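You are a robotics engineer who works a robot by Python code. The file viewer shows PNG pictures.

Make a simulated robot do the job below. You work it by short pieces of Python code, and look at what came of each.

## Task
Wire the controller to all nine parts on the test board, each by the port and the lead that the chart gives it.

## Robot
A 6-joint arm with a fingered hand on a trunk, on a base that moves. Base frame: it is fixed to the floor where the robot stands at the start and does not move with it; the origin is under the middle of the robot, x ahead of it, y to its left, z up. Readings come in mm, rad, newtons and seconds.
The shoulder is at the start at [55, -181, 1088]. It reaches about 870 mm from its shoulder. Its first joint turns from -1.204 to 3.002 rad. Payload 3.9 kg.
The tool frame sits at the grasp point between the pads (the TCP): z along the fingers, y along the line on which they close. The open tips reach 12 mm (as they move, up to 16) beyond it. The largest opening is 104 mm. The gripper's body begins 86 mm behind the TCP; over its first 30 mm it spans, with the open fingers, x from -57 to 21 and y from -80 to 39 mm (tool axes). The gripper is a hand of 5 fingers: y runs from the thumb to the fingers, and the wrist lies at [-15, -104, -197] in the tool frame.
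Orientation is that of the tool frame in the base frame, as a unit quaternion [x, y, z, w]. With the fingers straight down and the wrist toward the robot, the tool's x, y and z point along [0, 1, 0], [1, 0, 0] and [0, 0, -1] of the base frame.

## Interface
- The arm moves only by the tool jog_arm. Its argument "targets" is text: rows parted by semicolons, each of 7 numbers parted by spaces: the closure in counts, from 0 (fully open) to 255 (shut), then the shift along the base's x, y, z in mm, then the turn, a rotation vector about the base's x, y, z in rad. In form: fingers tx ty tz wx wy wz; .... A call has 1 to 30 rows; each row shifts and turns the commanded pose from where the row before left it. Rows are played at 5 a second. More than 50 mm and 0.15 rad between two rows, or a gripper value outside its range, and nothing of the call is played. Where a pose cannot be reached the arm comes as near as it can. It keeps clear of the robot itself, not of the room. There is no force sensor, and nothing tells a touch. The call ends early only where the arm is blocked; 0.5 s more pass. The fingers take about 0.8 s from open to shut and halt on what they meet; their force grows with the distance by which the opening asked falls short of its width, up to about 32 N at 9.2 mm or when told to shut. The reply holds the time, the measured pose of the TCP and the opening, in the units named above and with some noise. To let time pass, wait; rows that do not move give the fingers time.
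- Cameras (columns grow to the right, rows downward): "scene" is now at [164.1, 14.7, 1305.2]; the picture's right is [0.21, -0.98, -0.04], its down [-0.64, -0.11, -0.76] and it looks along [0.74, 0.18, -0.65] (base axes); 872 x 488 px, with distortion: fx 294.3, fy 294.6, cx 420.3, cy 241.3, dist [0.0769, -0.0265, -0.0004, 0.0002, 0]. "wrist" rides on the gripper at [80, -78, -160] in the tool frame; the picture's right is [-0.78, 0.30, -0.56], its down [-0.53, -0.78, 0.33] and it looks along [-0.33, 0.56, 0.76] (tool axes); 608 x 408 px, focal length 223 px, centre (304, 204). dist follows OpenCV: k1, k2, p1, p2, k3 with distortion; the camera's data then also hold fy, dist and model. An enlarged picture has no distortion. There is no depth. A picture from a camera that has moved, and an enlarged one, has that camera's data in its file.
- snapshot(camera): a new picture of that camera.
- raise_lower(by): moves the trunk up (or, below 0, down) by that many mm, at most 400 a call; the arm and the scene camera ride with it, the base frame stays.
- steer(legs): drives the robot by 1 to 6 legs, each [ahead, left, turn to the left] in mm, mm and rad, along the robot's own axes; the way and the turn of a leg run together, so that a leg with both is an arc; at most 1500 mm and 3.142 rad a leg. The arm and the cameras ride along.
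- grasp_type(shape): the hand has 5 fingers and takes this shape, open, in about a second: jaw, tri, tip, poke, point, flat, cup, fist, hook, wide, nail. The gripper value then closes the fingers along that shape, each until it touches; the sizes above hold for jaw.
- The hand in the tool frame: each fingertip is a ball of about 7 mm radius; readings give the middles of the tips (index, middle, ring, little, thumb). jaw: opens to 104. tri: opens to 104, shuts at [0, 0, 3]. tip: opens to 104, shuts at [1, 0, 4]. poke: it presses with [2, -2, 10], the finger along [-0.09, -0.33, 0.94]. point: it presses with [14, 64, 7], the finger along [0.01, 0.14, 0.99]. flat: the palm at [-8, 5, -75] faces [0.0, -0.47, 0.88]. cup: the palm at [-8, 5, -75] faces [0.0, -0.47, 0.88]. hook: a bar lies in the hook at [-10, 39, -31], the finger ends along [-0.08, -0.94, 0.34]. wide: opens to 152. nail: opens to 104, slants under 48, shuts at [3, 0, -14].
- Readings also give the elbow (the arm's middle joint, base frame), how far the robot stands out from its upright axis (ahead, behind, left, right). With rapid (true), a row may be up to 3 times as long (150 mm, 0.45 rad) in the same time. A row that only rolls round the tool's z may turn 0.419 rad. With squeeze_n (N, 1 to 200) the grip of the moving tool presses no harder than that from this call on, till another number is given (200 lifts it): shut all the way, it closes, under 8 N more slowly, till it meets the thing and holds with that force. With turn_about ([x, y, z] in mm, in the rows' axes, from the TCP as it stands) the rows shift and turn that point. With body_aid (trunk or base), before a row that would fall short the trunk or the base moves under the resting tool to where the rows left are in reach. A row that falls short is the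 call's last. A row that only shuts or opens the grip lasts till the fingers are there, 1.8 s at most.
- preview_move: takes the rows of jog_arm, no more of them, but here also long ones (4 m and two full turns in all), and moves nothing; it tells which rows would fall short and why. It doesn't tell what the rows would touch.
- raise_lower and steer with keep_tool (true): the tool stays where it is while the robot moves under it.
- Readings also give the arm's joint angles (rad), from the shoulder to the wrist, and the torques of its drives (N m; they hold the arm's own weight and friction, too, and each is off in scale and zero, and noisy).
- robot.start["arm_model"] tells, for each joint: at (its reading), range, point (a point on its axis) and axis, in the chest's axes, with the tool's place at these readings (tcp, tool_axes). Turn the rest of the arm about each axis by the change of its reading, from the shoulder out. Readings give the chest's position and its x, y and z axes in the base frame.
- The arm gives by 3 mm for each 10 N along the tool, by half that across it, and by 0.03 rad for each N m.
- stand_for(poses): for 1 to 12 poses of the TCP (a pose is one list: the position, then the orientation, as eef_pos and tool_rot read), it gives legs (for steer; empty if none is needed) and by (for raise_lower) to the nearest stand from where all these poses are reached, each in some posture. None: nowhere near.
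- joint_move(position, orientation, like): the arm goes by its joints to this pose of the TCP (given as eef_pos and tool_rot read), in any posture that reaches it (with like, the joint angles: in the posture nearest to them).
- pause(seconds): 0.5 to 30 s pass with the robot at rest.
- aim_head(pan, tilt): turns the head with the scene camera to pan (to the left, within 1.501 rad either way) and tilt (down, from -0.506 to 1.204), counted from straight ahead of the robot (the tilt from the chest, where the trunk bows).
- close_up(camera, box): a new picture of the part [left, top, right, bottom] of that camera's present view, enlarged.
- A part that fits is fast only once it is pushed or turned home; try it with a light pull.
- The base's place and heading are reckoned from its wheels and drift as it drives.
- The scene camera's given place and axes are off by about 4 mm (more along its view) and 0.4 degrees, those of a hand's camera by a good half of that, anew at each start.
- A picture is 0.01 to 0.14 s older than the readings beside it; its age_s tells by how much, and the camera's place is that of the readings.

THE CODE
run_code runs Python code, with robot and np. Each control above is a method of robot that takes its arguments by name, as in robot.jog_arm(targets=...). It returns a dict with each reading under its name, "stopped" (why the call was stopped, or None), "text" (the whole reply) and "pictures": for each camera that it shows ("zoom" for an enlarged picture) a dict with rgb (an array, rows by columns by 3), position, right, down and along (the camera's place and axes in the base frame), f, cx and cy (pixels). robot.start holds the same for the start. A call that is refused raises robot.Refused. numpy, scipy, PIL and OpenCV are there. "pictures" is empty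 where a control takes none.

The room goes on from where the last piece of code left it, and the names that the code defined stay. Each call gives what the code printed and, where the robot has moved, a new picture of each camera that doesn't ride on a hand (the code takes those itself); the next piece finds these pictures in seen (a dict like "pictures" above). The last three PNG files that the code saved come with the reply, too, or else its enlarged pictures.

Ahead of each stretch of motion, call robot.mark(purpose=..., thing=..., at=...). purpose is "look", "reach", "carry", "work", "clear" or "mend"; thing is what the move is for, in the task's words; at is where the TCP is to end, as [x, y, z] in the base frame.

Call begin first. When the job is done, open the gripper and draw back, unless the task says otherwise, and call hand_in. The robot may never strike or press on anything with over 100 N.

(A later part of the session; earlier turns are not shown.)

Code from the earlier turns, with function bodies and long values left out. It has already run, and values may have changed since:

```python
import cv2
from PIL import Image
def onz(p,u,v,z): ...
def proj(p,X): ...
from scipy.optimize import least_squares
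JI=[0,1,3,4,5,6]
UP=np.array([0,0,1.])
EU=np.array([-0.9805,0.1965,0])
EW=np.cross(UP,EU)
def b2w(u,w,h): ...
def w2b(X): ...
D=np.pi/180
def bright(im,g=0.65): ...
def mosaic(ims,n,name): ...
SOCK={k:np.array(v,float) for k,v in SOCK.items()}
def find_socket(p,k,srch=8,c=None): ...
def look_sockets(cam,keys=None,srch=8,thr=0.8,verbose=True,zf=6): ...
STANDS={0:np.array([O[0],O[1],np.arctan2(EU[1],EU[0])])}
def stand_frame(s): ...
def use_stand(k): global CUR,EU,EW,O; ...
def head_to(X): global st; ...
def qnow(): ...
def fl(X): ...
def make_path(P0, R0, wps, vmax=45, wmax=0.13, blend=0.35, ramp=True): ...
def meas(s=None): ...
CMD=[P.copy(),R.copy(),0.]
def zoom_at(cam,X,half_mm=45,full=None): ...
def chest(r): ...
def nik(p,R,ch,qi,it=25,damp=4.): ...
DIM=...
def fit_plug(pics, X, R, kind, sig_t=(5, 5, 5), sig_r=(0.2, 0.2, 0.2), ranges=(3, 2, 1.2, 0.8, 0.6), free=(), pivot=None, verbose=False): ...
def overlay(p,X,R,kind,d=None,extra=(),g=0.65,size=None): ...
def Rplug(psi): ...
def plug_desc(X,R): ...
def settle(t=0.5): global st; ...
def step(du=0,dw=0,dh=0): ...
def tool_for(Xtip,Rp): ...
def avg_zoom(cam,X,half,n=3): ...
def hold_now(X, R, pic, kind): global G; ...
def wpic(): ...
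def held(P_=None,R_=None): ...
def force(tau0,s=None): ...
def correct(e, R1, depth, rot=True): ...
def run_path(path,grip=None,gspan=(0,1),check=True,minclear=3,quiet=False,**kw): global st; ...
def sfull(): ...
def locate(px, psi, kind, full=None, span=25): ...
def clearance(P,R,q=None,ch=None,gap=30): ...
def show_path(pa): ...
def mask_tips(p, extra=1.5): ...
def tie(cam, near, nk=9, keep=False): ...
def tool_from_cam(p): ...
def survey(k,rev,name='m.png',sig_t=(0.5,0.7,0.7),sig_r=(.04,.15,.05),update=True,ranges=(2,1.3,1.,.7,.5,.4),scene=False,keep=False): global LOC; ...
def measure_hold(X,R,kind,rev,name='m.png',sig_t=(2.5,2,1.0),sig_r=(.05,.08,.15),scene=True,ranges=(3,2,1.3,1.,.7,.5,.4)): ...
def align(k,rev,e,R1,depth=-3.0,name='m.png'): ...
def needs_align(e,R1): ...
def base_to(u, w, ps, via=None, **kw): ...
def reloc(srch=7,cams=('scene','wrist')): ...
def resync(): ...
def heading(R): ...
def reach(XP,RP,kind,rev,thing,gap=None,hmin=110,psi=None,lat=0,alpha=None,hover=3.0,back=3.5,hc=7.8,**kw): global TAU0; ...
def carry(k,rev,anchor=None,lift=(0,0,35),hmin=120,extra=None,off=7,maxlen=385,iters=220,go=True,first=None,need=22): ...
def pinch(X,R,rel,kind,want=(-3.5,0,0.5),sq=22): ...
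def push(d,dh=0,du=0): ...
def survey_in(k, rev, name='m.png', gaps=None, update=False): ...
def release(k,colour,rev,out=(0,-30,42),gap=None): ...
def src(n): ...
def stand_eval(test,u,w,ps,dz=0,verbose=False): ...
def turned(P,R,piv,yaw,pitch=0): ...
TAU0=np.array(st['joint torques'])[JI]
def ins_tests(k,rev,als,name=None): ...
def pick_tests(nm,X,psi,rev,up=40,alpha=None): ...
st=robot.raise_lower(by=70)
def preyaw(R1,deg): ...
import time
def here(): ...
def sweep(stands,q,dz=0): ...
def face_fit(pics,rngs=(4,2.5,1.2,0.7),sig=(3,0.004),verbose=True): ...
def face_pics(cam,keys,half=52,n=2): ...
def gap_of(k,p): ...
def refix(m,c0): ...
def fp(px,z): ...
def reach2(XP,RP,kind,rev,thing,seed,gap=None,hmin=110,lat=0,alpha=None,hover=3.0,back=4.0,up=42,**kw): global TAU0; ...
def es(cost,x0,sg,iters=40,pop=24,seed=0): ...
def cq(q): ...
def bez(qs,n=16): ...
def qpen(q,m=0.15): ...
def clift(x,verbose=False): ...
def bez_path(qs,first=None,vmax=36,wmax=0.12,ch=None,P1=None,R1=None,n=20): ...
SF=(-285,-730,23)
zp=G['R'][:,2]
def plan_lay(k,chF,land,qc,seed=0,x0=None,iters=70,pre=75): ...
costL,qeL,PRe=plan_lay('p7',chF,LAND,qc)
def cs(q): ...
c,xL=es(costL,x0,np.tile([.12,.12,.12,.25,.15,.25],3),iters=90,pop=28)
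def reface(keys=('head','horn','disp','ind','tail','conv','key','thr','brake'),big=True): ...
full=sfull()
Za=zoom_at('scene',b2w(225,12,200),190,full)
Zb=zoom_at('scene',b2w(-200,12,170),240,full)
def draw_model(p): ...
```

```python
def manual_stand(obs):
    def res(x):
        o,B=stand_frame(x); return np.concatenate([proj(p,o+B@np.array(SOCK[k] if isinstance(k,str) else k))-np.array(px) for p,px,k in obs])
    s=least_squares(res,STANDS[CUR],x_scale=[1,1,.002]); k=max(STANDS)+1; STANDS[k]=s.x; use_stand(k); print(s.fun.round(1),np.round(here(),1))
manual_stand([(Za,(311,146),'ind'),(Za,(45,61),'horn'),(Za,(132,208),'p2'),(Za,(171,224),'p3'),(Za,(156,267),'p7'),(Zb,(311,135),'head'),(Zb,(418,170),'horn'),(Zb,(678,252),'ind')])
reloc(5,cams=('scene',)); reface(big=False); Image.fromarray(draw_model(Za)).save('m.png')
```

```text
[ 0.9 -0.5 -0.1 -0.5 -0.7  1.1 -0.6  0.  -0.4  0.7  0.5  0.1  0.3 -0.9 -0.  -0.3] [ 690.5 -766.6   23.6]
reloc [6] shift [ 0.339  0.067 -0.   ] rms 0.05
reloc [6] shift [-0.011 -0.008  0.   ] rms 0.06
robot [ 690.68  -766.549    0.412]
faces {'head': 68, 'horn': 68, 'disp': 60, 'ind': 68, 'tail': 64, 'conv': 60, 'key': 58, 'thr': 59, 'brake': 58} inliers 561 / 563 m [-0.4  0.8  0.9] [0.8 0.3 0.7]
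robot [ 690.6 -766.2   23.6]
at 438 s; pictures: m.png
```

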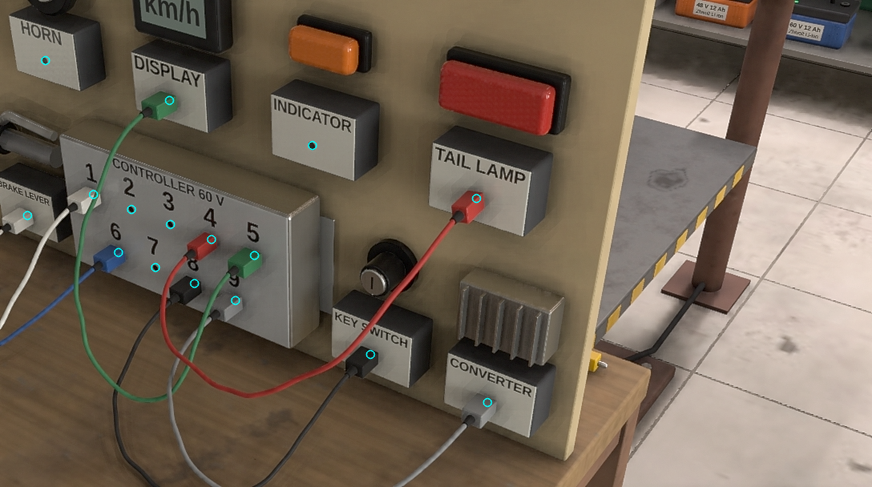

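```python
ch=chest(st); wps=bez_path([qnow(),xL[:6]],n=12); pa=make_path(CMD[0],CMD[1],wps,vmax=24,wmax=0.11)
print(np.array([w2b(p) for p,_ in pa]).round().T,[round(abs((r@zp)[2]),2) for _,r in pa])
sweep([here(),SF],xL[:6])
if min(w2b(p)[2] for p,_ in pa)>500:
    run_path(pa)
    base_to(SF[0],SF[1],SF[2]*D); resync(); head_to(b2w(-120,-120,120)); reloc(14,cams=('scene',)); reface(big=False)
    print(w2b(CMD[0]).round(),qnow().round(2)); mosaic([wpic()['rgb']],1,'m.png')
```

```text
[[ 750.  736.  719.  703.  688.  674.  662.  650.  641.  636.  633.]
 [-165. -174. -187. -201. -216. -232. -249. -268. -287. -300. -307.]
 [ 560.  556.  551.  548.  545.  543.  543.  544.  546.  549.  550.]] [np.float64(0.03), np.float64(0.02), np.float64(0.01), np.float64(0.0), np.float64(0.02), np.float64(0.04), np.float64(0.06), np.float64(0.09), np.float64(0.11), np.float64(0.13), np.float64(0.14)]
[-285 -730   23] base 90 table arm 207 ('cam', 'board') hand [ 107. -289.  552.] [-341. -270.  552.]
sim True 11 margin 0.24 dq 0.11 smin 42 clear 368 ('pip', 'board') q [ 0.45  0.78  2.27  1.91 -0.62  2.  ]
t 440.9 q [ 0.43  0.81  2.27  1.96 -0.6   1.96]
steer [[419.45 881.53  -0.01]] None False [-281.292 -750.772    0.42 ]
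settled [-340.1 -288.8  549.7] err [ 1.5  2.8 -0.1] [-2. -2. -4.] gap 14.8 [1.1, 11.3, 3.7] [0.1, -11.3, 2.3]
reloc [5] shift [ 2.054 -3.509  0.005] rms 0.1
reloc [5] shift [-0.036 -0.139  0.001] rms 0.09
robot [-283.244 -752.381    0.414]
faces {'head': 36, 'horn': 27, 'ind': 61, 'tail': 62, 'conv': 63, 'key': 30, 'thr': 64, 'brake': 67} inliers 405 / 410 m [ 0.6 -0.2  0.8] [ 0.6 -0.5  0.6]
robot [-282.8 -753.    23.7]
[-340. -291.  549.] [ 0.44  0.81  2.26  1.96 -0.6   1.96]
at 452 s; pictures: scene, m.png
```

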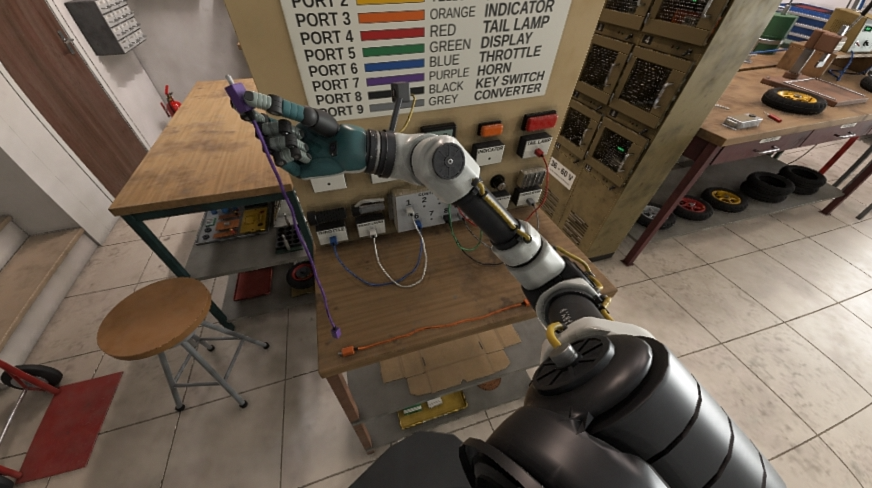

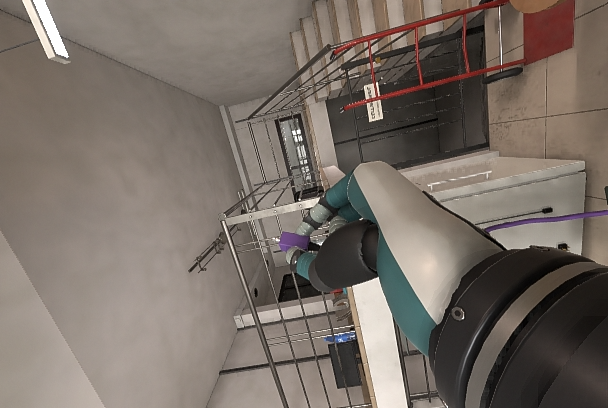

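```python
ch=chest(st)
def purple_px(p):
    im=p['rgb'].astype(float); return (im[...,2]>im[...,1]*1.35)&(im[...,0]>im[...,1]*1.15)&(im[...,2]>45)
Xh=held()[0]; tr_=[]
for i in range(7):
    full=sfull(); m=purple_px(full); m[:300]=False; m[:,400:]=False; ys,xs=np.nonzero(m); s=ys>ys.max()-9
    tr_.append(w2b(onz(full,xs[s].mean(),ys[s].mean(),Xh[2]-490))[:2].round()); time.sleep(0.15)
print(np.array(tr_).T)
Pt,Rt=tool_for(b2w(*SOCK['p7'])-EW*8,Rplug(0)); Pe=Pt-EW*75+UP*22; qe=nik(Pe,Rt,ch,qeL,60)[0]
wps=bez_path([qnow(),xL[6:12],xL[12:18],qe],P1=Pe,R1=Rt,n=24)+[(Pt-EW*28+UP*3,Rt),(Pt-EW*7,Rt)]
pa=make_path(CMD[0],CMD[1],wps,vmax=36,wmax=0.12)+[(Pt-EW*2.5,Rt),(Pt,Rt)]; print(len(pa)); show_path(pa)
Image.fromarray(full['rgb']).save('m.png')
```

```text
[[-343. -343. -343. -343. -344. -343. -343.]
 [-306. -306. -305. -305. -305. -305. -305.]]
35
ok True n 35 dq 0.19 margin 0.12 (9.487806701940023, 'ttip', 'pl_p6') smin 39 j2max 0.81
[[-341. -344. -337. -322. -301. -275. -248. -220. -192. -165. -139. -111.  -76.  -45.  -28.  -25.  -25.  -25.]
 [-286. -269. -251. -237. -226. -219. -217. -218. -221. -226. -231. -229. -207. -167. -128.  -78.  -44.  -37.]
 [ 542.  512.  482.  455.  429.  402.  374.  347.  320.  292.  261.  224.  175.  132.  106.   85.   77.   77.]
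 [-161. -153. -142. -132. -125. -123. -127. -136. -149. -165. -181. -192. -187. -159. -124. -107. -107. -107.]
 [-215. -230. -253. -280. -309. -336. -361. -380. -393. -398. -394. -374. -322. -248. -179. -117.  -83.  -76.]
 [ 517.  498.  480.  464.  450.  438.  427.  415.  401.  383.  359.  325.  287.  268.  268.  257.  249.  249.]]
at 452 s; pictures: m.png
```

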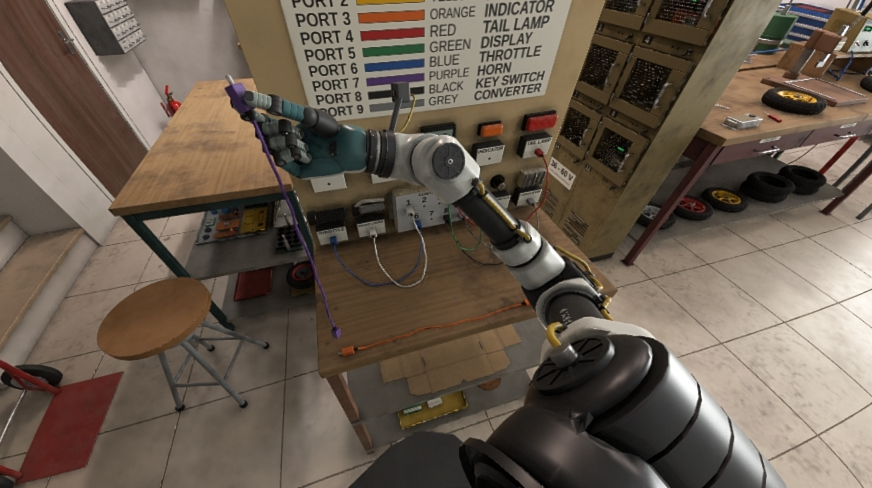

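```python
wps=bez_path([qnow(),xL[6:12],xL[12:18],qe],P1=Pe,R1=Rt,n=24)
wps=[(p+EW*26*max(0,1-i/14)+UP*14*max(0,1-i/8),r) for i,(p,r) in enumerate(wps)]
pa=make_path(CMD[0],CMD[1],wps,vmax=38,wmax=0.13); print(len(pa)); print(np.array([w2b(p) for p,_ in pa]).round().T)
robot.mark(purpose='carry',thing='purple plug to port P7',at=fl(Pt))
run_path(pa); settle()
def reslip(name='m.png',sig_r=(.04,.2,.05)):
    X,R=held(); F=mask_tips(avg_zoom('wrist',X,30,2)); X,R=held(*tool_from_cam(F))
    X1,R1,inf=fit_plug([F],X,R,G['kind'],sig_t=(.5,.7,.9),sig_r=sig_r,ranges=(2.5,1.5,1,.7,.5,.4)); print('slip',inf['x'][:3].round(1),(inf['x'][3:6]/D).round(1),inf['inl'],plug_desc(X1,R1))
    if inf['inl'][0]>0.6: hold_now(X1,R1,F,G['kind'])
    mosaic([overlay(F,X1,R1,G['kind']),wpic()['rgb']],2,name)
reslip()
```

```text
29
[[-341. -344. -344. -341. -335. -328. -318. -306. -293. -280. -265. -250. -235. -220. -205. -191. -176. -162. -148. -133. -119. -102.  -83.  -65.
   -49.  -37.  -29.  -26.  -25.]
 [-279. -258. -242. -233. -226. -219. -213. -209. -205. -203. -202. -202. -203. -206. -209. -212. -216. -221. -225. -229. -230. -226. -213. -195.
  -172. -151. -130. -118. -112.]
 [ 545.  537.  522.  505.  489.  474.  458.  443.  427.  412.  396.  380.  364.  348.  333.  318.  303.  288.  272.  255.  235.  212.  185.  159.
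   136.  119.  107.  101.   99.]]
sim True 29 margin 0.16 dq 0.19 smin 41 clear 69 ('ttip', 'pl_p6') q [ 0.22  0.32  1.56 -0.57 -1.49  2.18]
t 458.9 q [ 0.22  0.32  1.56 -0.58 -1.49  2.18]
settled [ -24.4 -111.7   97.1] err [ 0.1  0.1 -1.5] [-2.  3. -5.] gap 11.8 [0.8, 11.3, 4.3] [-0.8, -11.2, 2.1]
slip [-0.6 -0.2 -0.9] [-0.5  1.1  6. ] [0.76] at [ -25.12 -104.44   94.87] head 5.7 pitch -1.1 roll -0.4
at 459 s; pictures: scene, m.png
```

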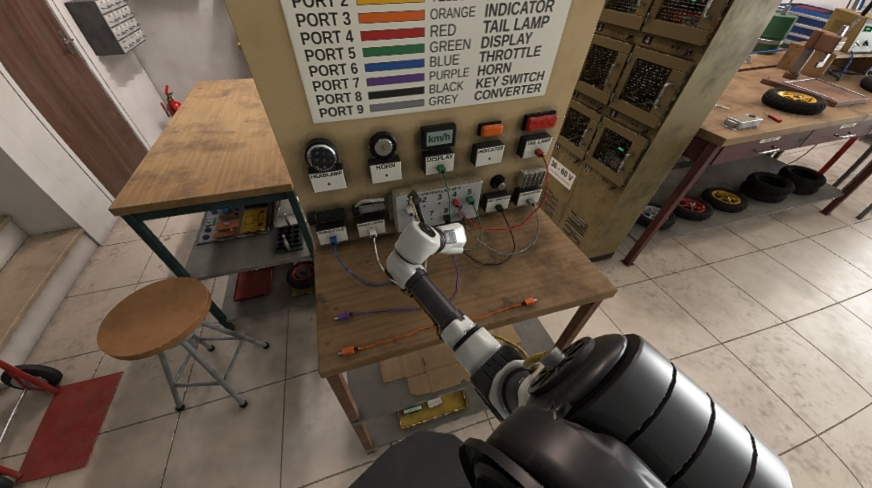

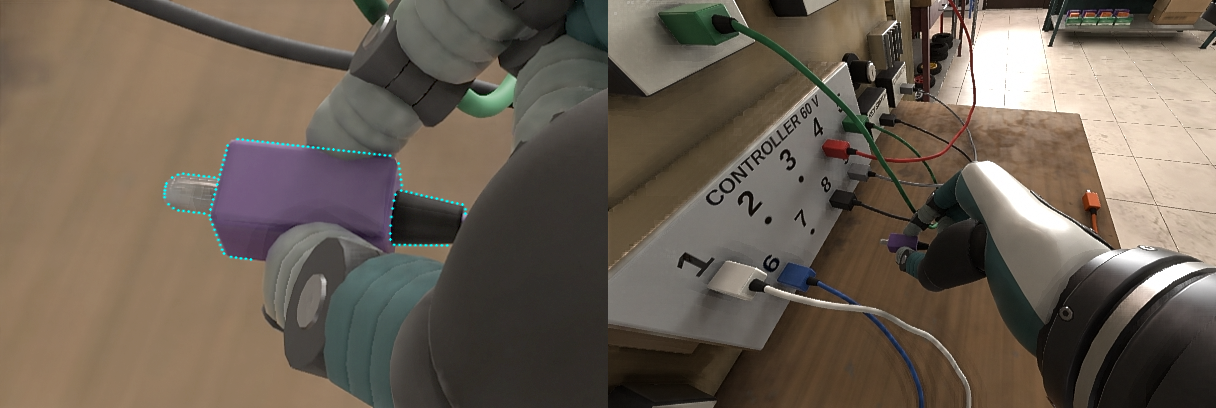

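```python
Pt,Rt=tool_for(b2w(*SOCK['p7'])-EW*6.5,Rplug(-1.0*D))
pa=make_path(CMD[0],CMD[1],[(Pt-EW*35-EU*10+UP*5,Rt),(Pt-EW*7,Rt)],vmax=22,wmax=0.06)+[(Pt-EW*2.5,Rt),(Pt,Rt)]
run_path(pa); settle()
e,R1=survey('p7',False); print(needs_align(e,R1))
```

```text
sim True 8 margin 0.45 dq 0.13 smin 84 clear 8 ('ttip', 'pl_p6') q [ 0.52  0.27  1.04 -0.68 -1.34  2.35]
t 461.5 q [ 0.52  0.27  1.03 -0.69 -1.34  2.36]
settled [-27.  -34.3  75.9] err [-1.1  0.2 -1.5] [-1.  4. -4.] gap 11.8 [0.8, 11.3, 4.3] [-0.8, -11.2, 2.1]
tie wrist ['p2', 'p3'] shift [ 1.9 -0.5 -0.3] 0.31
slip [ 0.1 -0.1 -0.1] [-0.1 -1.   0.4] [0.74] [96] | at [-24.85 -26.73  70.32] head -0.8 pitch 1.1 roll -0.2
NOSE [-0.56 -4.79 -2.43]
False
at 462 s; pictures: scene, m.png
```

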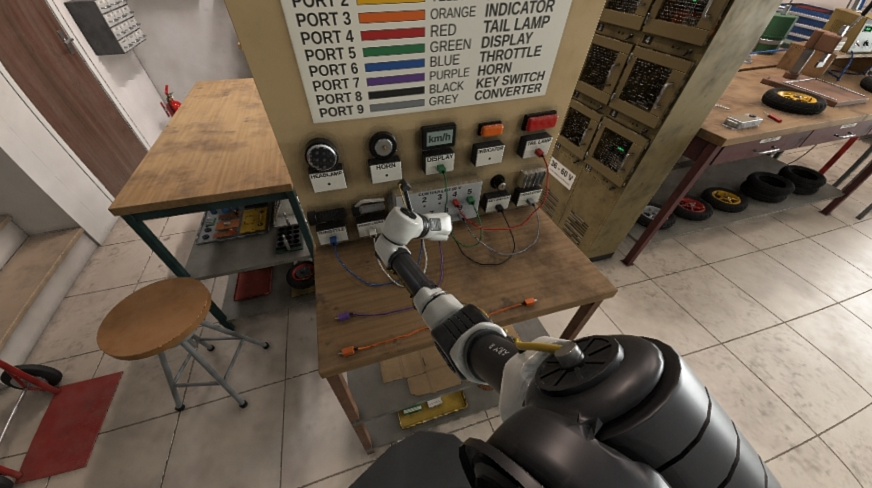

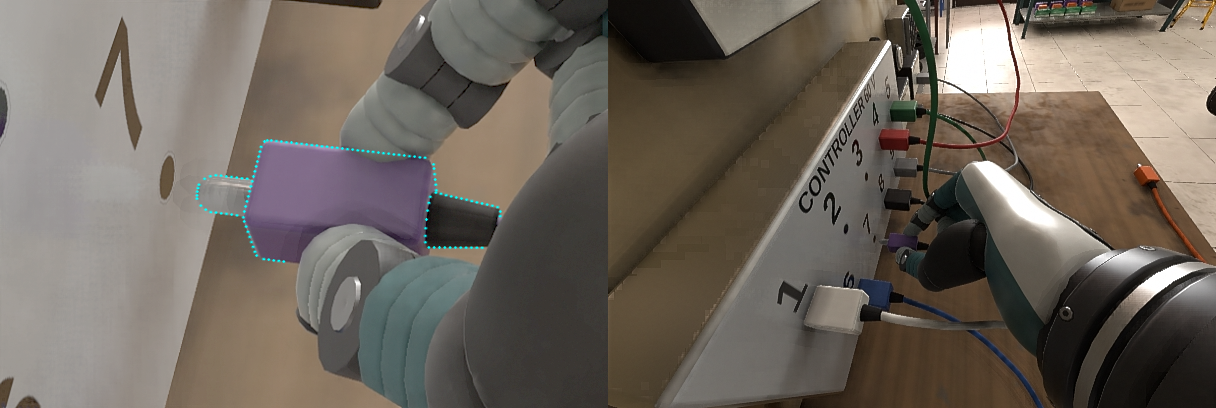

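```python
def hole_check(k,e=None):
    c=b2w(*SOCK[k]); tw=tie('wrist',c,10); F=tw(avg_zoom('wrist',c-EW*8,26,2))
    X,s,dd,sz=find_socket(F,k,5); print(k,round(s,2),np.round(dd,2),np.round(sz,1))
    im=np.ascontiguousarray(bright(F['rgb'],0.6)); t=np.linspace(0,2*np.pi,24)
    for p in proj(F,c+3.2*(np.cos(t)[:,None]*EU+np.sin(t)[:,None]*UP)): cv2.circle(im,(int(p[0]*16),int(p[1]*16)),10,(0,255,255),-1,cv2.LINE_AA,4)
    Image.fromarray(im).save('m.png'); d=c-F['position']; print('view',(np.array([d@EU,d@EW,d[2]])/np.linalg.norm(d)).round(2)); return dd
dd=hole_check('p7')
```

```text
tie wrist ['p2', 'p3'] shift [ 1.9 -0.5 -0.3] 0.31
p7 0.94 [-0.04  0.08] [6.5 6.4]
view [ 0.44  0.31 -0.84]
at 462 s; pictures: m.png
```

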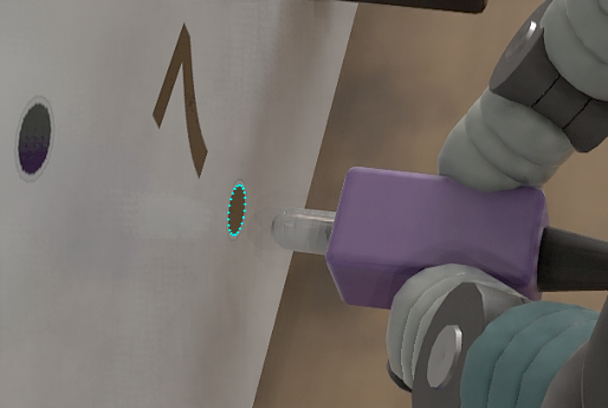

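```python
robot.mark(purpose='work',thing='purple plug into port P7',at=fl(step(0,14,2)))
def enter2(k,e,R1,depth=4.5,rot=False):
    global TAU0
    TAU0=np.array(st['joint torques'])[JI]
    d0=min(e[1]+1.0,-2.5); Pa,Ra=correct(e,R1,d0,rot)
    run_path([(Pa,Ra)]+[(Pa+EW*(depth-d0)*t,Ra) for t in(0.08,0.35,0.68,1.0)],check=False,quiet=True); settle(); print('force',force(TAU0))
enter2('p7',e,R1)
e,R1=survey_in('p7',False)
```

```text
settled [-25.3 -26.6  78.1] err [-0.  -1.3 -1.7] [-0.  7. -5.] gap 9.3 [1.5, 12.0, 4.4] [-1.3, -9.1, 1.7]
force [-0.3  3.6 -0.2]
tie wrist ['p2', 'p3'] shift [ 0.4 -0.2 -0.7] 0.12
tried [(6.9, 0.63), (7.0, 0.84), (9.1, 0.37), (12.8, 0.27)] slip [-0.8 -0.9 -0.2] at [-22.97 -19.95  73.39] head 2.8 pitch 0.1 roll -1.4 NOSE [-0.07  1.98  0.27] of 9.0
at 464 s; pictures: scene, m.png
```

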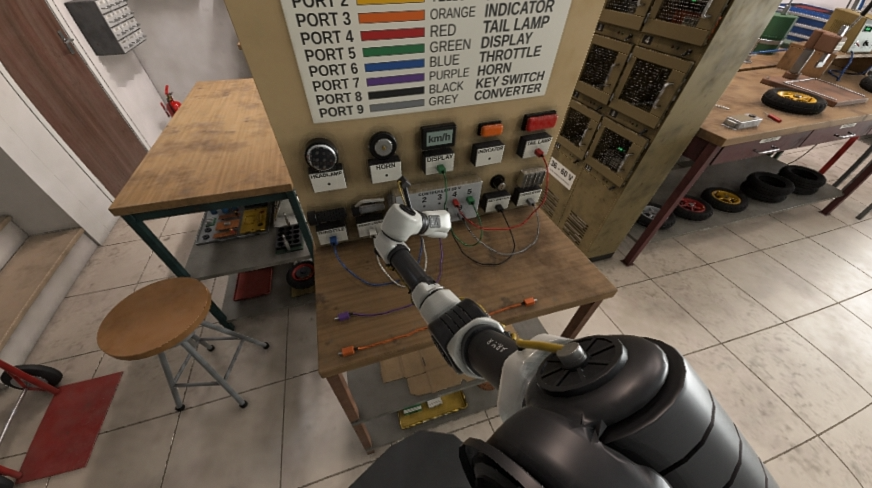

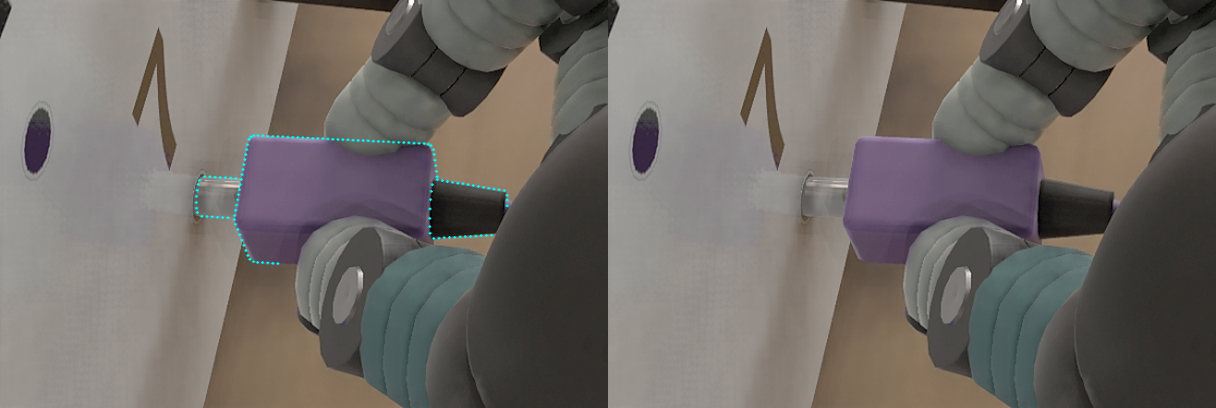

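```python
F=push(13.0,-1.5,-1.7)
e1,R1=survey_in('p7',False,gaps=[0,2,4])
```

```text
settled [-24.8 -18.4  78.5] err [ 2.2 -6.2  0.2] [  0.   6. -13.] gap 9.3 [2.0, 12.9, 3.5] [-6.3, -7.6, -0.3]
force [-3.9 15.2 -3.1]
tie wrist ['p2', 'p3'] shift [ 0.1  0.4 -0.4] 0.21
tried [(1.1, 0.18), (1.3, 0.18), (4.6, 0.54)] slip [-6.1 -1.3  0. ] at [-22.64 -17.58  74.08] head 8.0 pitch 2.6 roll -0.4 NOSE [-1.7   4.13  1.9 ] of 9.0
at 466 s; pictures: scene, m.png
```

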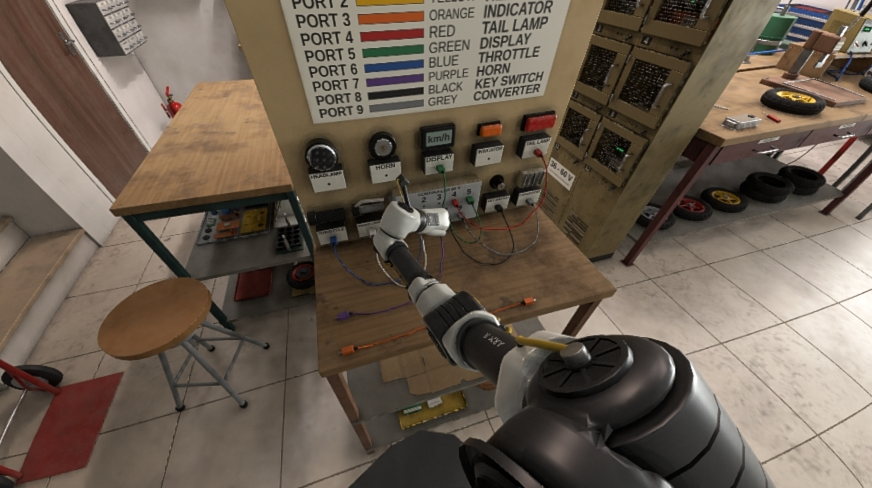

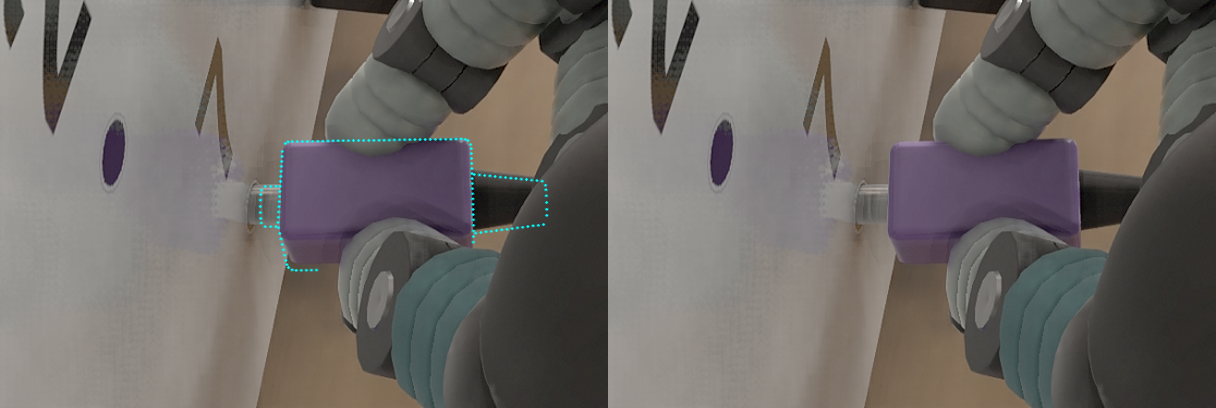

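```python
piv=b2w(*SOCK['p7']); P0,R0=CMD[0].copy(),CMD[1].copy()
pa=[turned(P0-EU*2.6*t+EW*2.0*t+UP*0.5*t,R0,piv,-4*D*t) for t in(0.25,0.5,0.75,1.0)]
run_path(pa,check=False,quiet=True); settle(); print(force(TAU0))
e1,R1=survey_in('p7',False,gaps=[0,2,4.5])
```

```text
settled [-27.9 -14.3  79.7] err [ 2.4 -4.5  0.9] [ -2.   4. -11.] gap 9.4 [2.1, 13.4, 3.5] [-7.4, -6.4, 0.5]
[-8.3  7.7 -1.8]
tie wrist ['p2', 'p3'] shift [ 0.3 -0.1 -0.3] 0.24
tried [(0.3, 0.43), (0.6, 0.34), (3.5, 0.13)] slip [-5.8 -1.6  0.3] at [-25.08 -13.28  74.73] head 1.2 pitch 1.5 roll -0.4 NOSE [-1.56  8.66  2.17] of 9.0
at 468 s; pictures: scene, m.png
```

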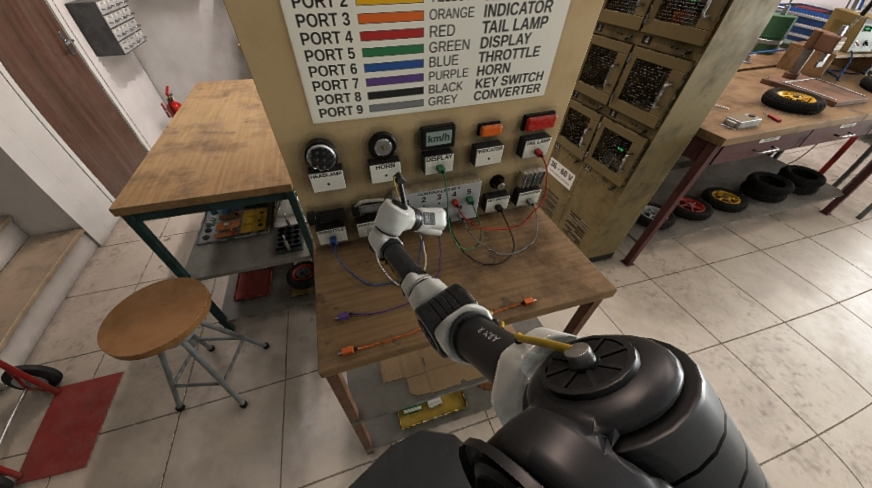

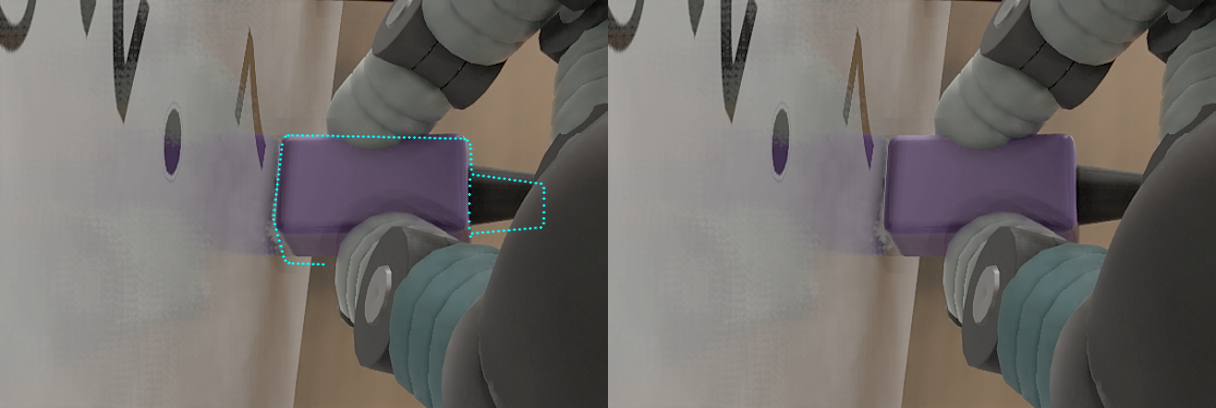

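```python
print([(round(a),b,c) for a,b,c in clearance(*meas(),qnow(),chest(st),gap=13)[:5]])
F=push(4.5,0,1.8)
c=b2w(*SOCK['p7']); tw=tie('wrist',c,10); Fw=tw(mask_tips(avg_zoom('wrist',c-EW*12,26,3))); im=gap_of('p7',Fw); mosaic([im,bright(Fw['rgb'],0.6)],2,'m.png')
```

```text
[(-7, 'thb', 'pl_p1'), (2, 'ttip', 'ctrl'), (8, 'itip', 'ctrl'), (15, 'ttip', 'pl_p6'), (16, 'mid', 'pl_p8')]
settled [-27.5 -13.6  80.7] err [ 1.  -8.2  1.9] [ 1.  5. -7.] gap 9.4 [1.9, 12.1, 4.4] [-8.1, -6.4, 0.0]
force [-3.9 15.4 -2.6]
tie wrist ['p2', 'p3'] shift [-0.1  1.  -1.1] 0.18
SEAT p7    gap 0.1 at [-23.73 -13.05  73.27] head 2.4 pitch -0.2 roll 0.2 [0.47]
at 469 s; pictures: scene, m.png
```

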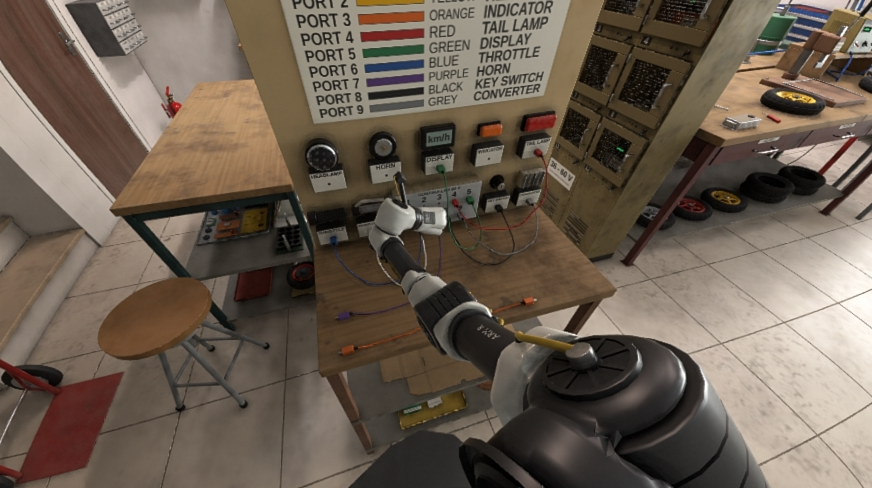

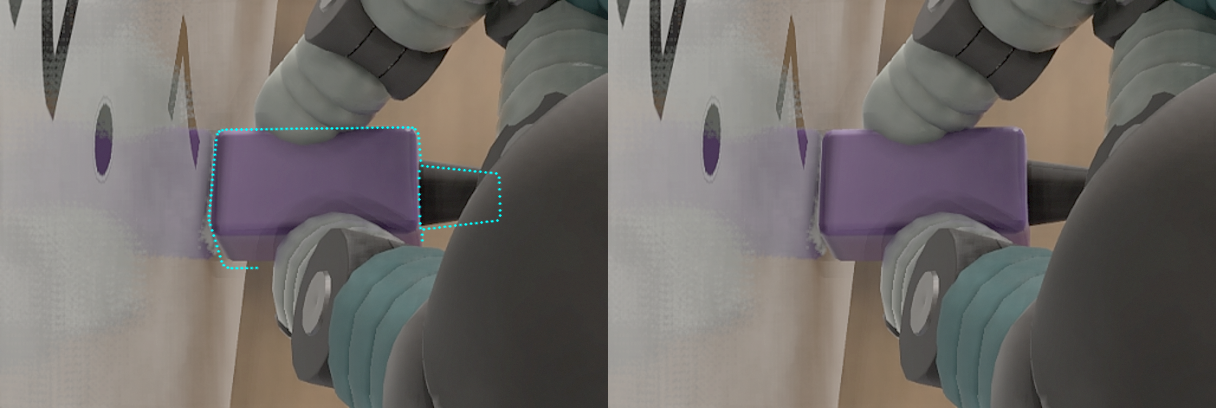

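```python
F=push(-10.0,1.2,1.5)
tw=tie('wrist',c,10); Fw=tw(mask_tips(avg_zoom('wrist',c-EW*12,26,3))); im0=gap_of('p7',Fw)
release('p7','purple',False,out=(0,-55,45),gap=DIM['r']['W']+10)
tw=tie('wrist',c,10); ims=[im0]
for k in('p7','p1'):
    Fw=tw(mask_tips(avg_zoom('wrist',b2w(*SOCK[k])-EW*12,26,3))); ims.append(gap_of(k,Fw))
mosaic(ims,3,'m.png')
```

```text
settled [-26.5 -15.2  80.2] err [0.5 0.1 0.2] [ 1.  2. -6.] gap 9.3 [1.9, 12.1, 4.4] [-6.4, -7.2, 0.1]
force [-4.4 -0.7 -0.9]
tie wrist ['p2', 'p3'] shift [ 0.9  0.4 -0.5] 0.18
SEAT p7    gap 0.09 at [-23.8  -13.04  73.22] head 2.2 pitch -0.2 roll -0.1 [0.46]
settled [-28.2 -69.6 122.3] err [-1.2  0.8 -2.7] [ 2.  1. -4.] gap 25.0 [-0.5, 19.2, 4.7] [0.9, -19.1, 3.3]
tie wrist ['p2', 'p3'] shift [-0.5  1.1 -0.7] 0.32
SEAT p7    gap 0.37 at [-24.31 -13.32  72.91] head -0.6 pitch 1.1 roll -5.1 [0.82]
SEAT p1    gap -0.14 at [-95.53 -12.86 129.26] head 1.5 pitch -0.2 roll 1.2 [0.81]
at 473 s; pictures: scene, m.png
```

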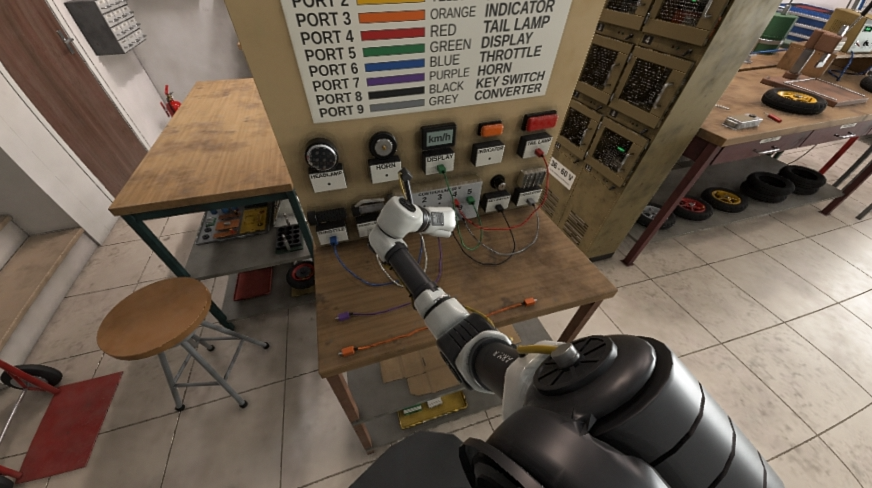

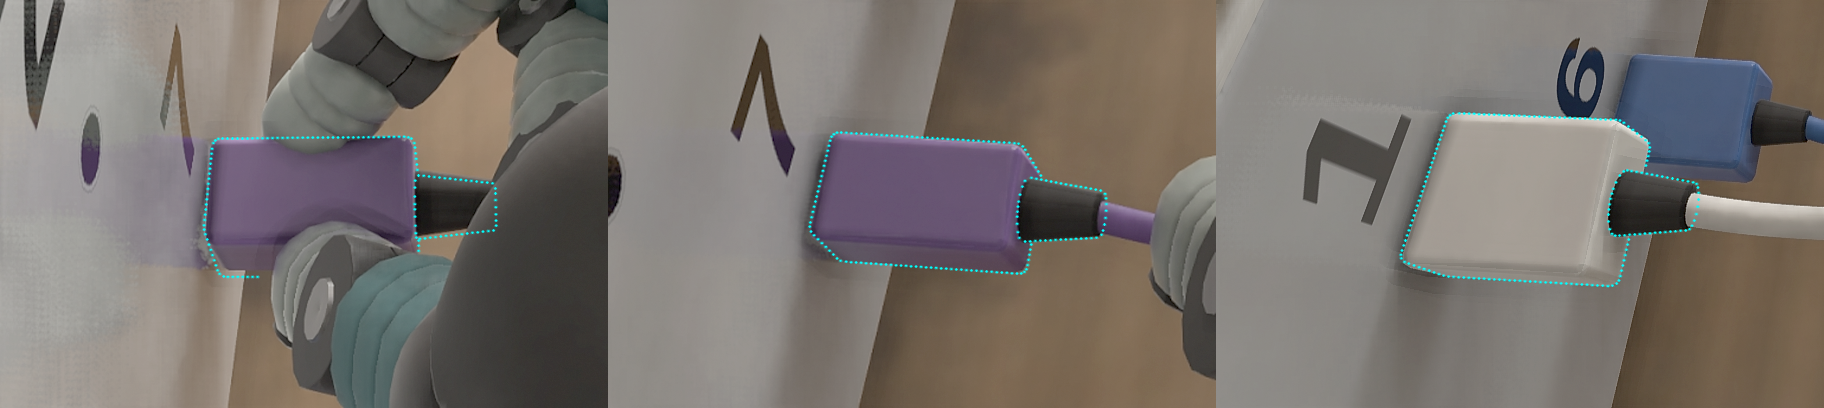

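```python
full=sfull(); XQ,RQ,im1=locate((344,316),95,'r',full); z=zoom_at('scene',XQ+EU*40,110,full)
mosaic([im1,z['rgb']],2,'m.png')
tq_={**pick_tests('free',XQ,heading(RQ),False),**ins_tests('horn',False,(40,28))}; h_=here(); stand_eval(tq_,*h_,0,True)
```

```text
located at [-331.35 -229.6     8.1 ] head 94.5 pitch -0.0 roll 0.0 0.87
{'free': 0.15, 'freeup': 0.16, 'horn/40': 0.45, 'horn-45': 0.34, 'horn/28': 0.34}
at 473 s; pictures: m.png
```

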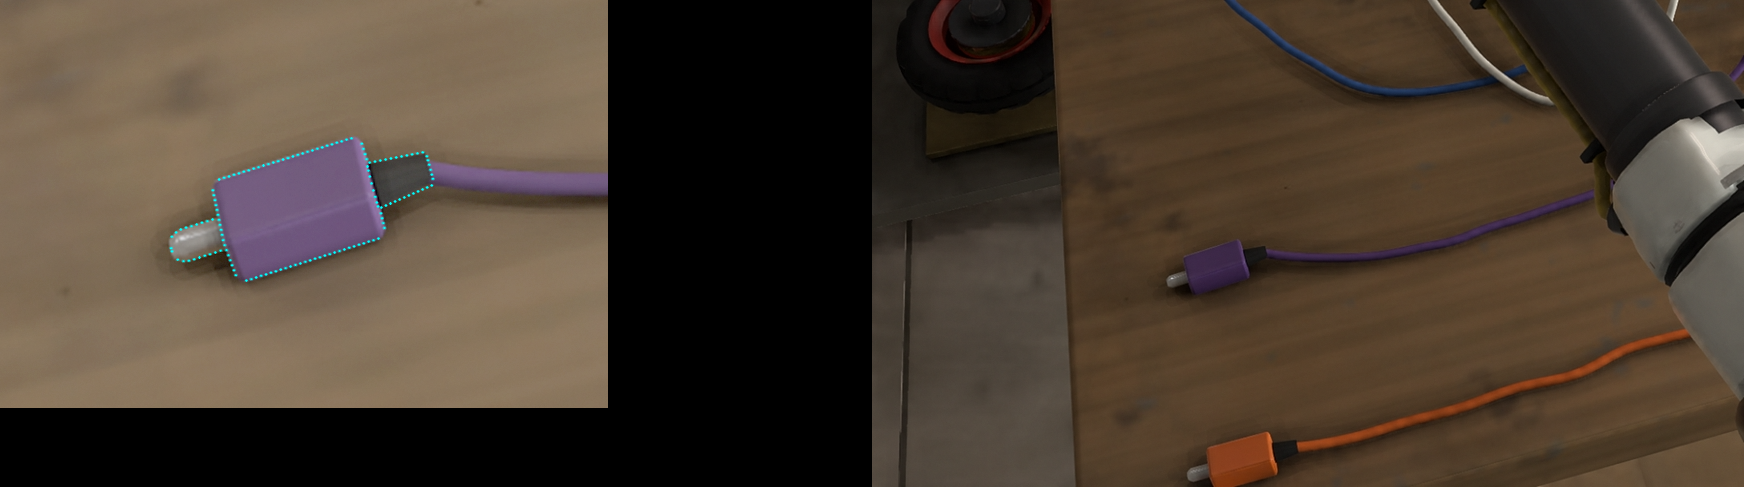

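```python
def ex_w(pa):
    B=np.array([w2b(p) for p,_ in pa]); m=(B[:,0]<-55)&(B[:,0]>-240)
    return float(0.1*np.maximum(B[m,1]+150,0).sum())
X,R,rel=reach(XQ,RQ,'r',False,'purple lead, free plug',gap=DIM['r']['W']+14,hmin=110,hover=2,back=4.5,first=[(step(-5,-70,20),CMD[1])],extra=ex_w,iters=350)
```

```text
transit rows 18 penalty 0.0 [-119.7 -167.   120.     0.3 -238.5 -204.2  120.     0.8]
sim True 20 margin 0.16 dq 0.17 smin 80 clear 5 ('ring', 'table') q [ 0.    0.09  1.82  0.43 -0.97  0.54]
t 477.8 q [ 0.    0.09  1.82  0.42 -0.96  0.53]
settled [-326.5 -229.6   13.3] err [-2.  -0.5  0.2] [-4. -0. -0.] gap 28.5 [-0.1, 20.8, 4.1] [-0.3, -21.1, 2.9]
tie wrist [] shift [0. 0. 0.] None
tie scene ['head', 'horn', 'p2', 'p3', 'ind'] shift [-0.1  0.5  0.2] 0.26
at [-331.81 -229.14    8.65] head 94.8 pitch 0.0 roll 0.2 [0.89, 0.71] tips [[-2.6, -20.9, 1.6], [-3.3, 21.0, 2.3]] pinch [-2.7 -0.1  2.8] true-cmd [-2.3  0.5  0.3]
at 478 s; pictures: scene, m.png
```

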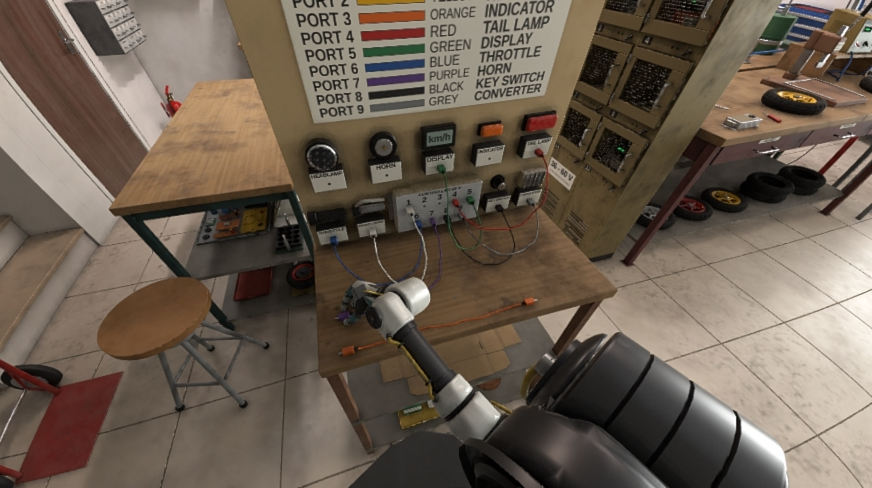

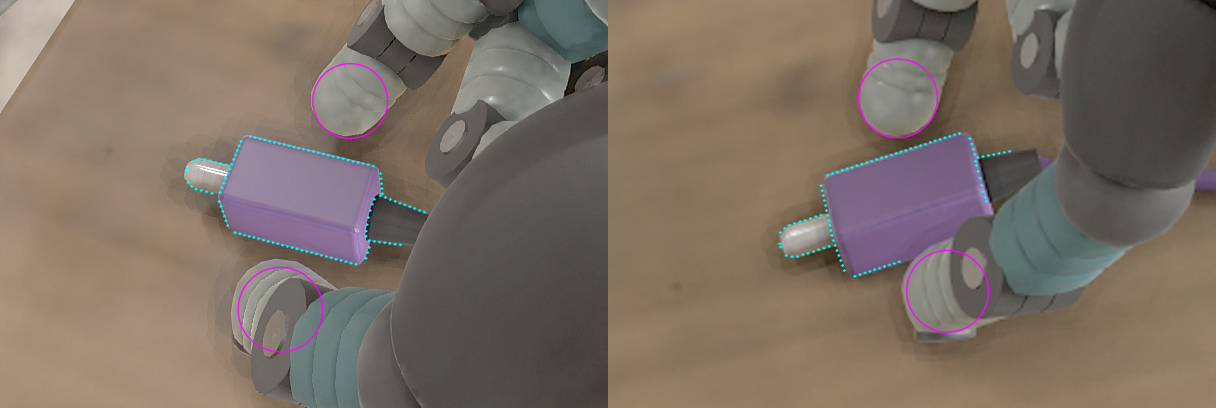

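```python
pinch(X,R,rel,'r',want=(-4.5,0,-0.9),sq=24)
X1,R1=measure_hold(X,R,'r',False,sig_t=(2.5,2,0.5),sig_r=(.03,.012,.15))
def ex_up(B):
    m=(B[:,1]>-190)&(B[:,0]>-260); return float(0.1*np.maximum(150-B[m,2],0).sum()+0.2*np.maximum(B[:-3,1]+45,0).sum()+0.05*np.maximum(-np.diff(B[:,1]),0).sum())
pa=carry('horn',False,anchor=(-24,-37,73),hmin=70,lift=(14,0,38),extra=ex_up,iters=350,go=False)
```

```text
settled [-323.2 -227.4   10.2] err [-0.6  1.6  0.8] [-6. -0. -1.] gap 15.0 [1.4, 10.9, 2.8] [2.4, -11.8, 2.0]
tie wrist [] shift [0. 0. 0.] None
tie scene ['head', 'horn', 'p2', 'p3', 'ind'] shift [-0.1  0.4  0.3] 0.31
hold at [-331.43 -228.89    9.16] head 94.8 pitch 0.3 roll 0.0 [0.45, 0.77] [76, 73] pinch on plug [-4.2 -0.2  0.1]
transit rows 16 penalty 0.0 [-283.2 -166.3  139.9    0.3 -175.1 -104.7  202.6    0.8]
[[-317. -301. -286. -259. -221. -184. -162. -150. -150.]
 [-229. -210. -180. -154. -131. -107.  -77.  -45.  -26.]
 [  26.   76.  119.  152.  176.  200.  227.  248.  248.]]
at 481 s; pictures: scene, m.png
```

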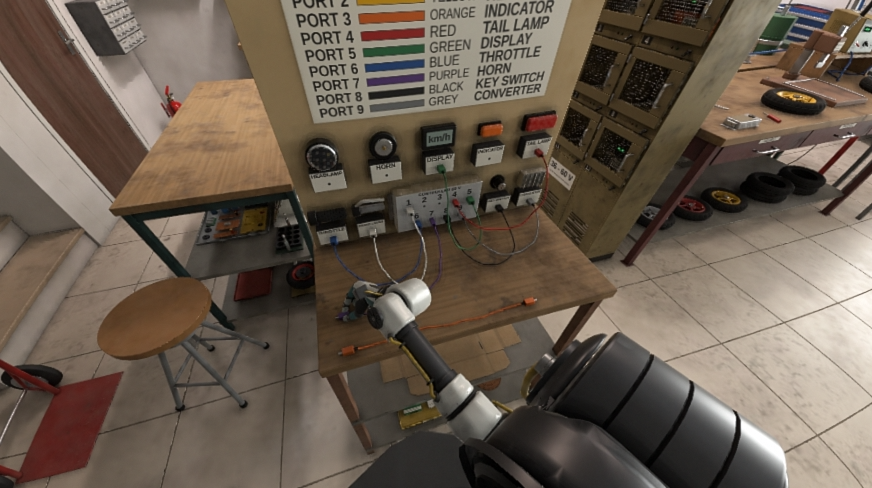

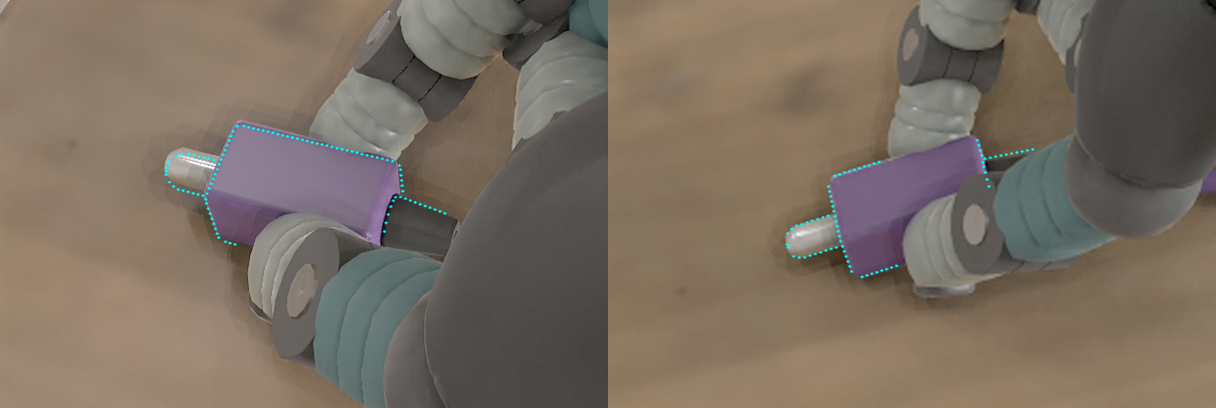

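```python
reslip(sig_r=(.03,.012,.1))
robot.mark(purpose='carry',thing='purple plug to the horn',at=fl(pa[-1][0])); run_path(pa); settle()
e,R1=survey('horn',False); print(needs_align(e,R1))
```

```text
slip [ 0.4 -0.3  0.4] [ 0.8 -0.1 -1.1] [0.86] at [-331.83 -228.64    9.6 ] head 93.7 pitch 0.3 roll 0.9
sim True 18 margin 0.11 dq 0.15 smin 86 clear 17 ('ring', 'table') q [ 0.78  0.08  1.23 -0.79 -1.62  1.97]
t 485.3 q [ 0.78  0.08  1.24 -0.8  -1.62  1.97]
settled [-150.1  -22.8  247.6] err [-0.3  0.8 -0.4] [-3.  3. -2.] gap 12.2 [2.2, 11.4, 3.3] [1.4, -12.5, 2.4]
tie wrist ['horn'] shift [ 0.2 -1.2 -0.4] 0.06
slip [-0.2  1.3 -0.8] [-1.5  0.9  2.4] [0.73] [79] | at [-152.72  -15.45  245.34] head 1.2 pitch -0.9 roll -0.7
NOSE [-3.24 -5.46 -1.08]
True
at 486 s; pictures: scene, m.png
```

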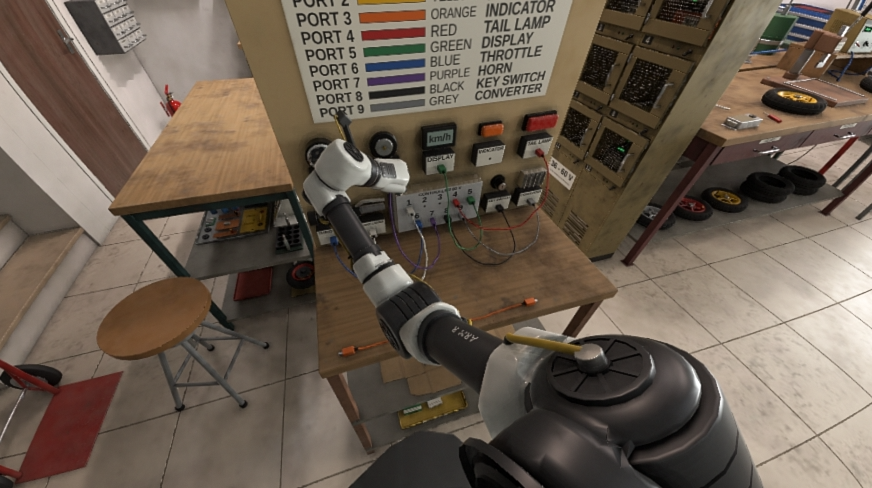

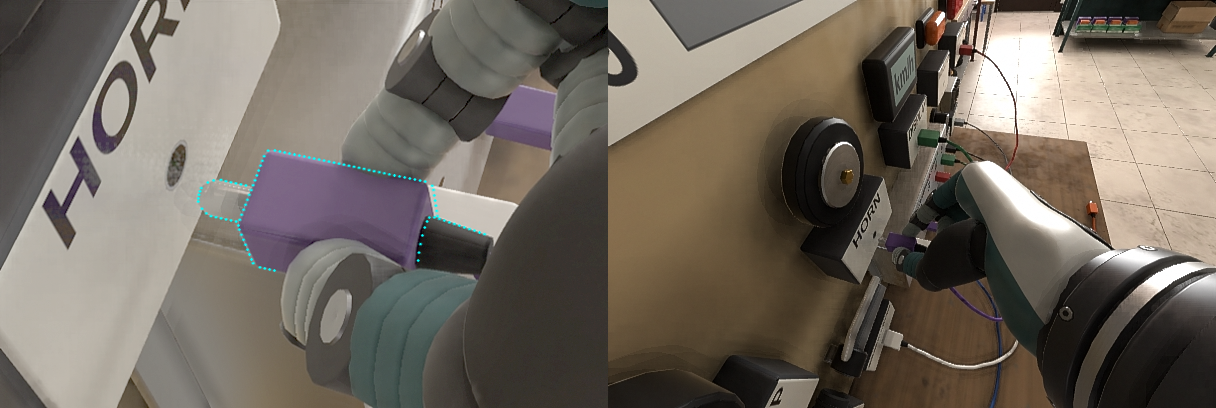

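```python
e,R1=align('horn',False,e,preyaw(R1,3.0),depth=-3.0)
```

```text
settled [-149.7  -20.9  248.4] err [-1.1  0.4 -0.3] [ 1.  5. -2.] gap 12.3 [2.2, 11.4, 3.3] [1.4, -12.5, 2.4]
tie wrist ['horn', 'p3', 'ind'] shift [ 0.1 -0.5 -1.3] 0.11
slip [-0.  -0.1 -0. ] [-0.5  0.1  0.1] [0.75] [78] | at [-150.98  -13.62  245.12] head -2.9 pitch -0.1 roll -1.3
NOSE [ 0.08 -3.66 -0.99]
at 487 s; pictures: scene, m.png
```

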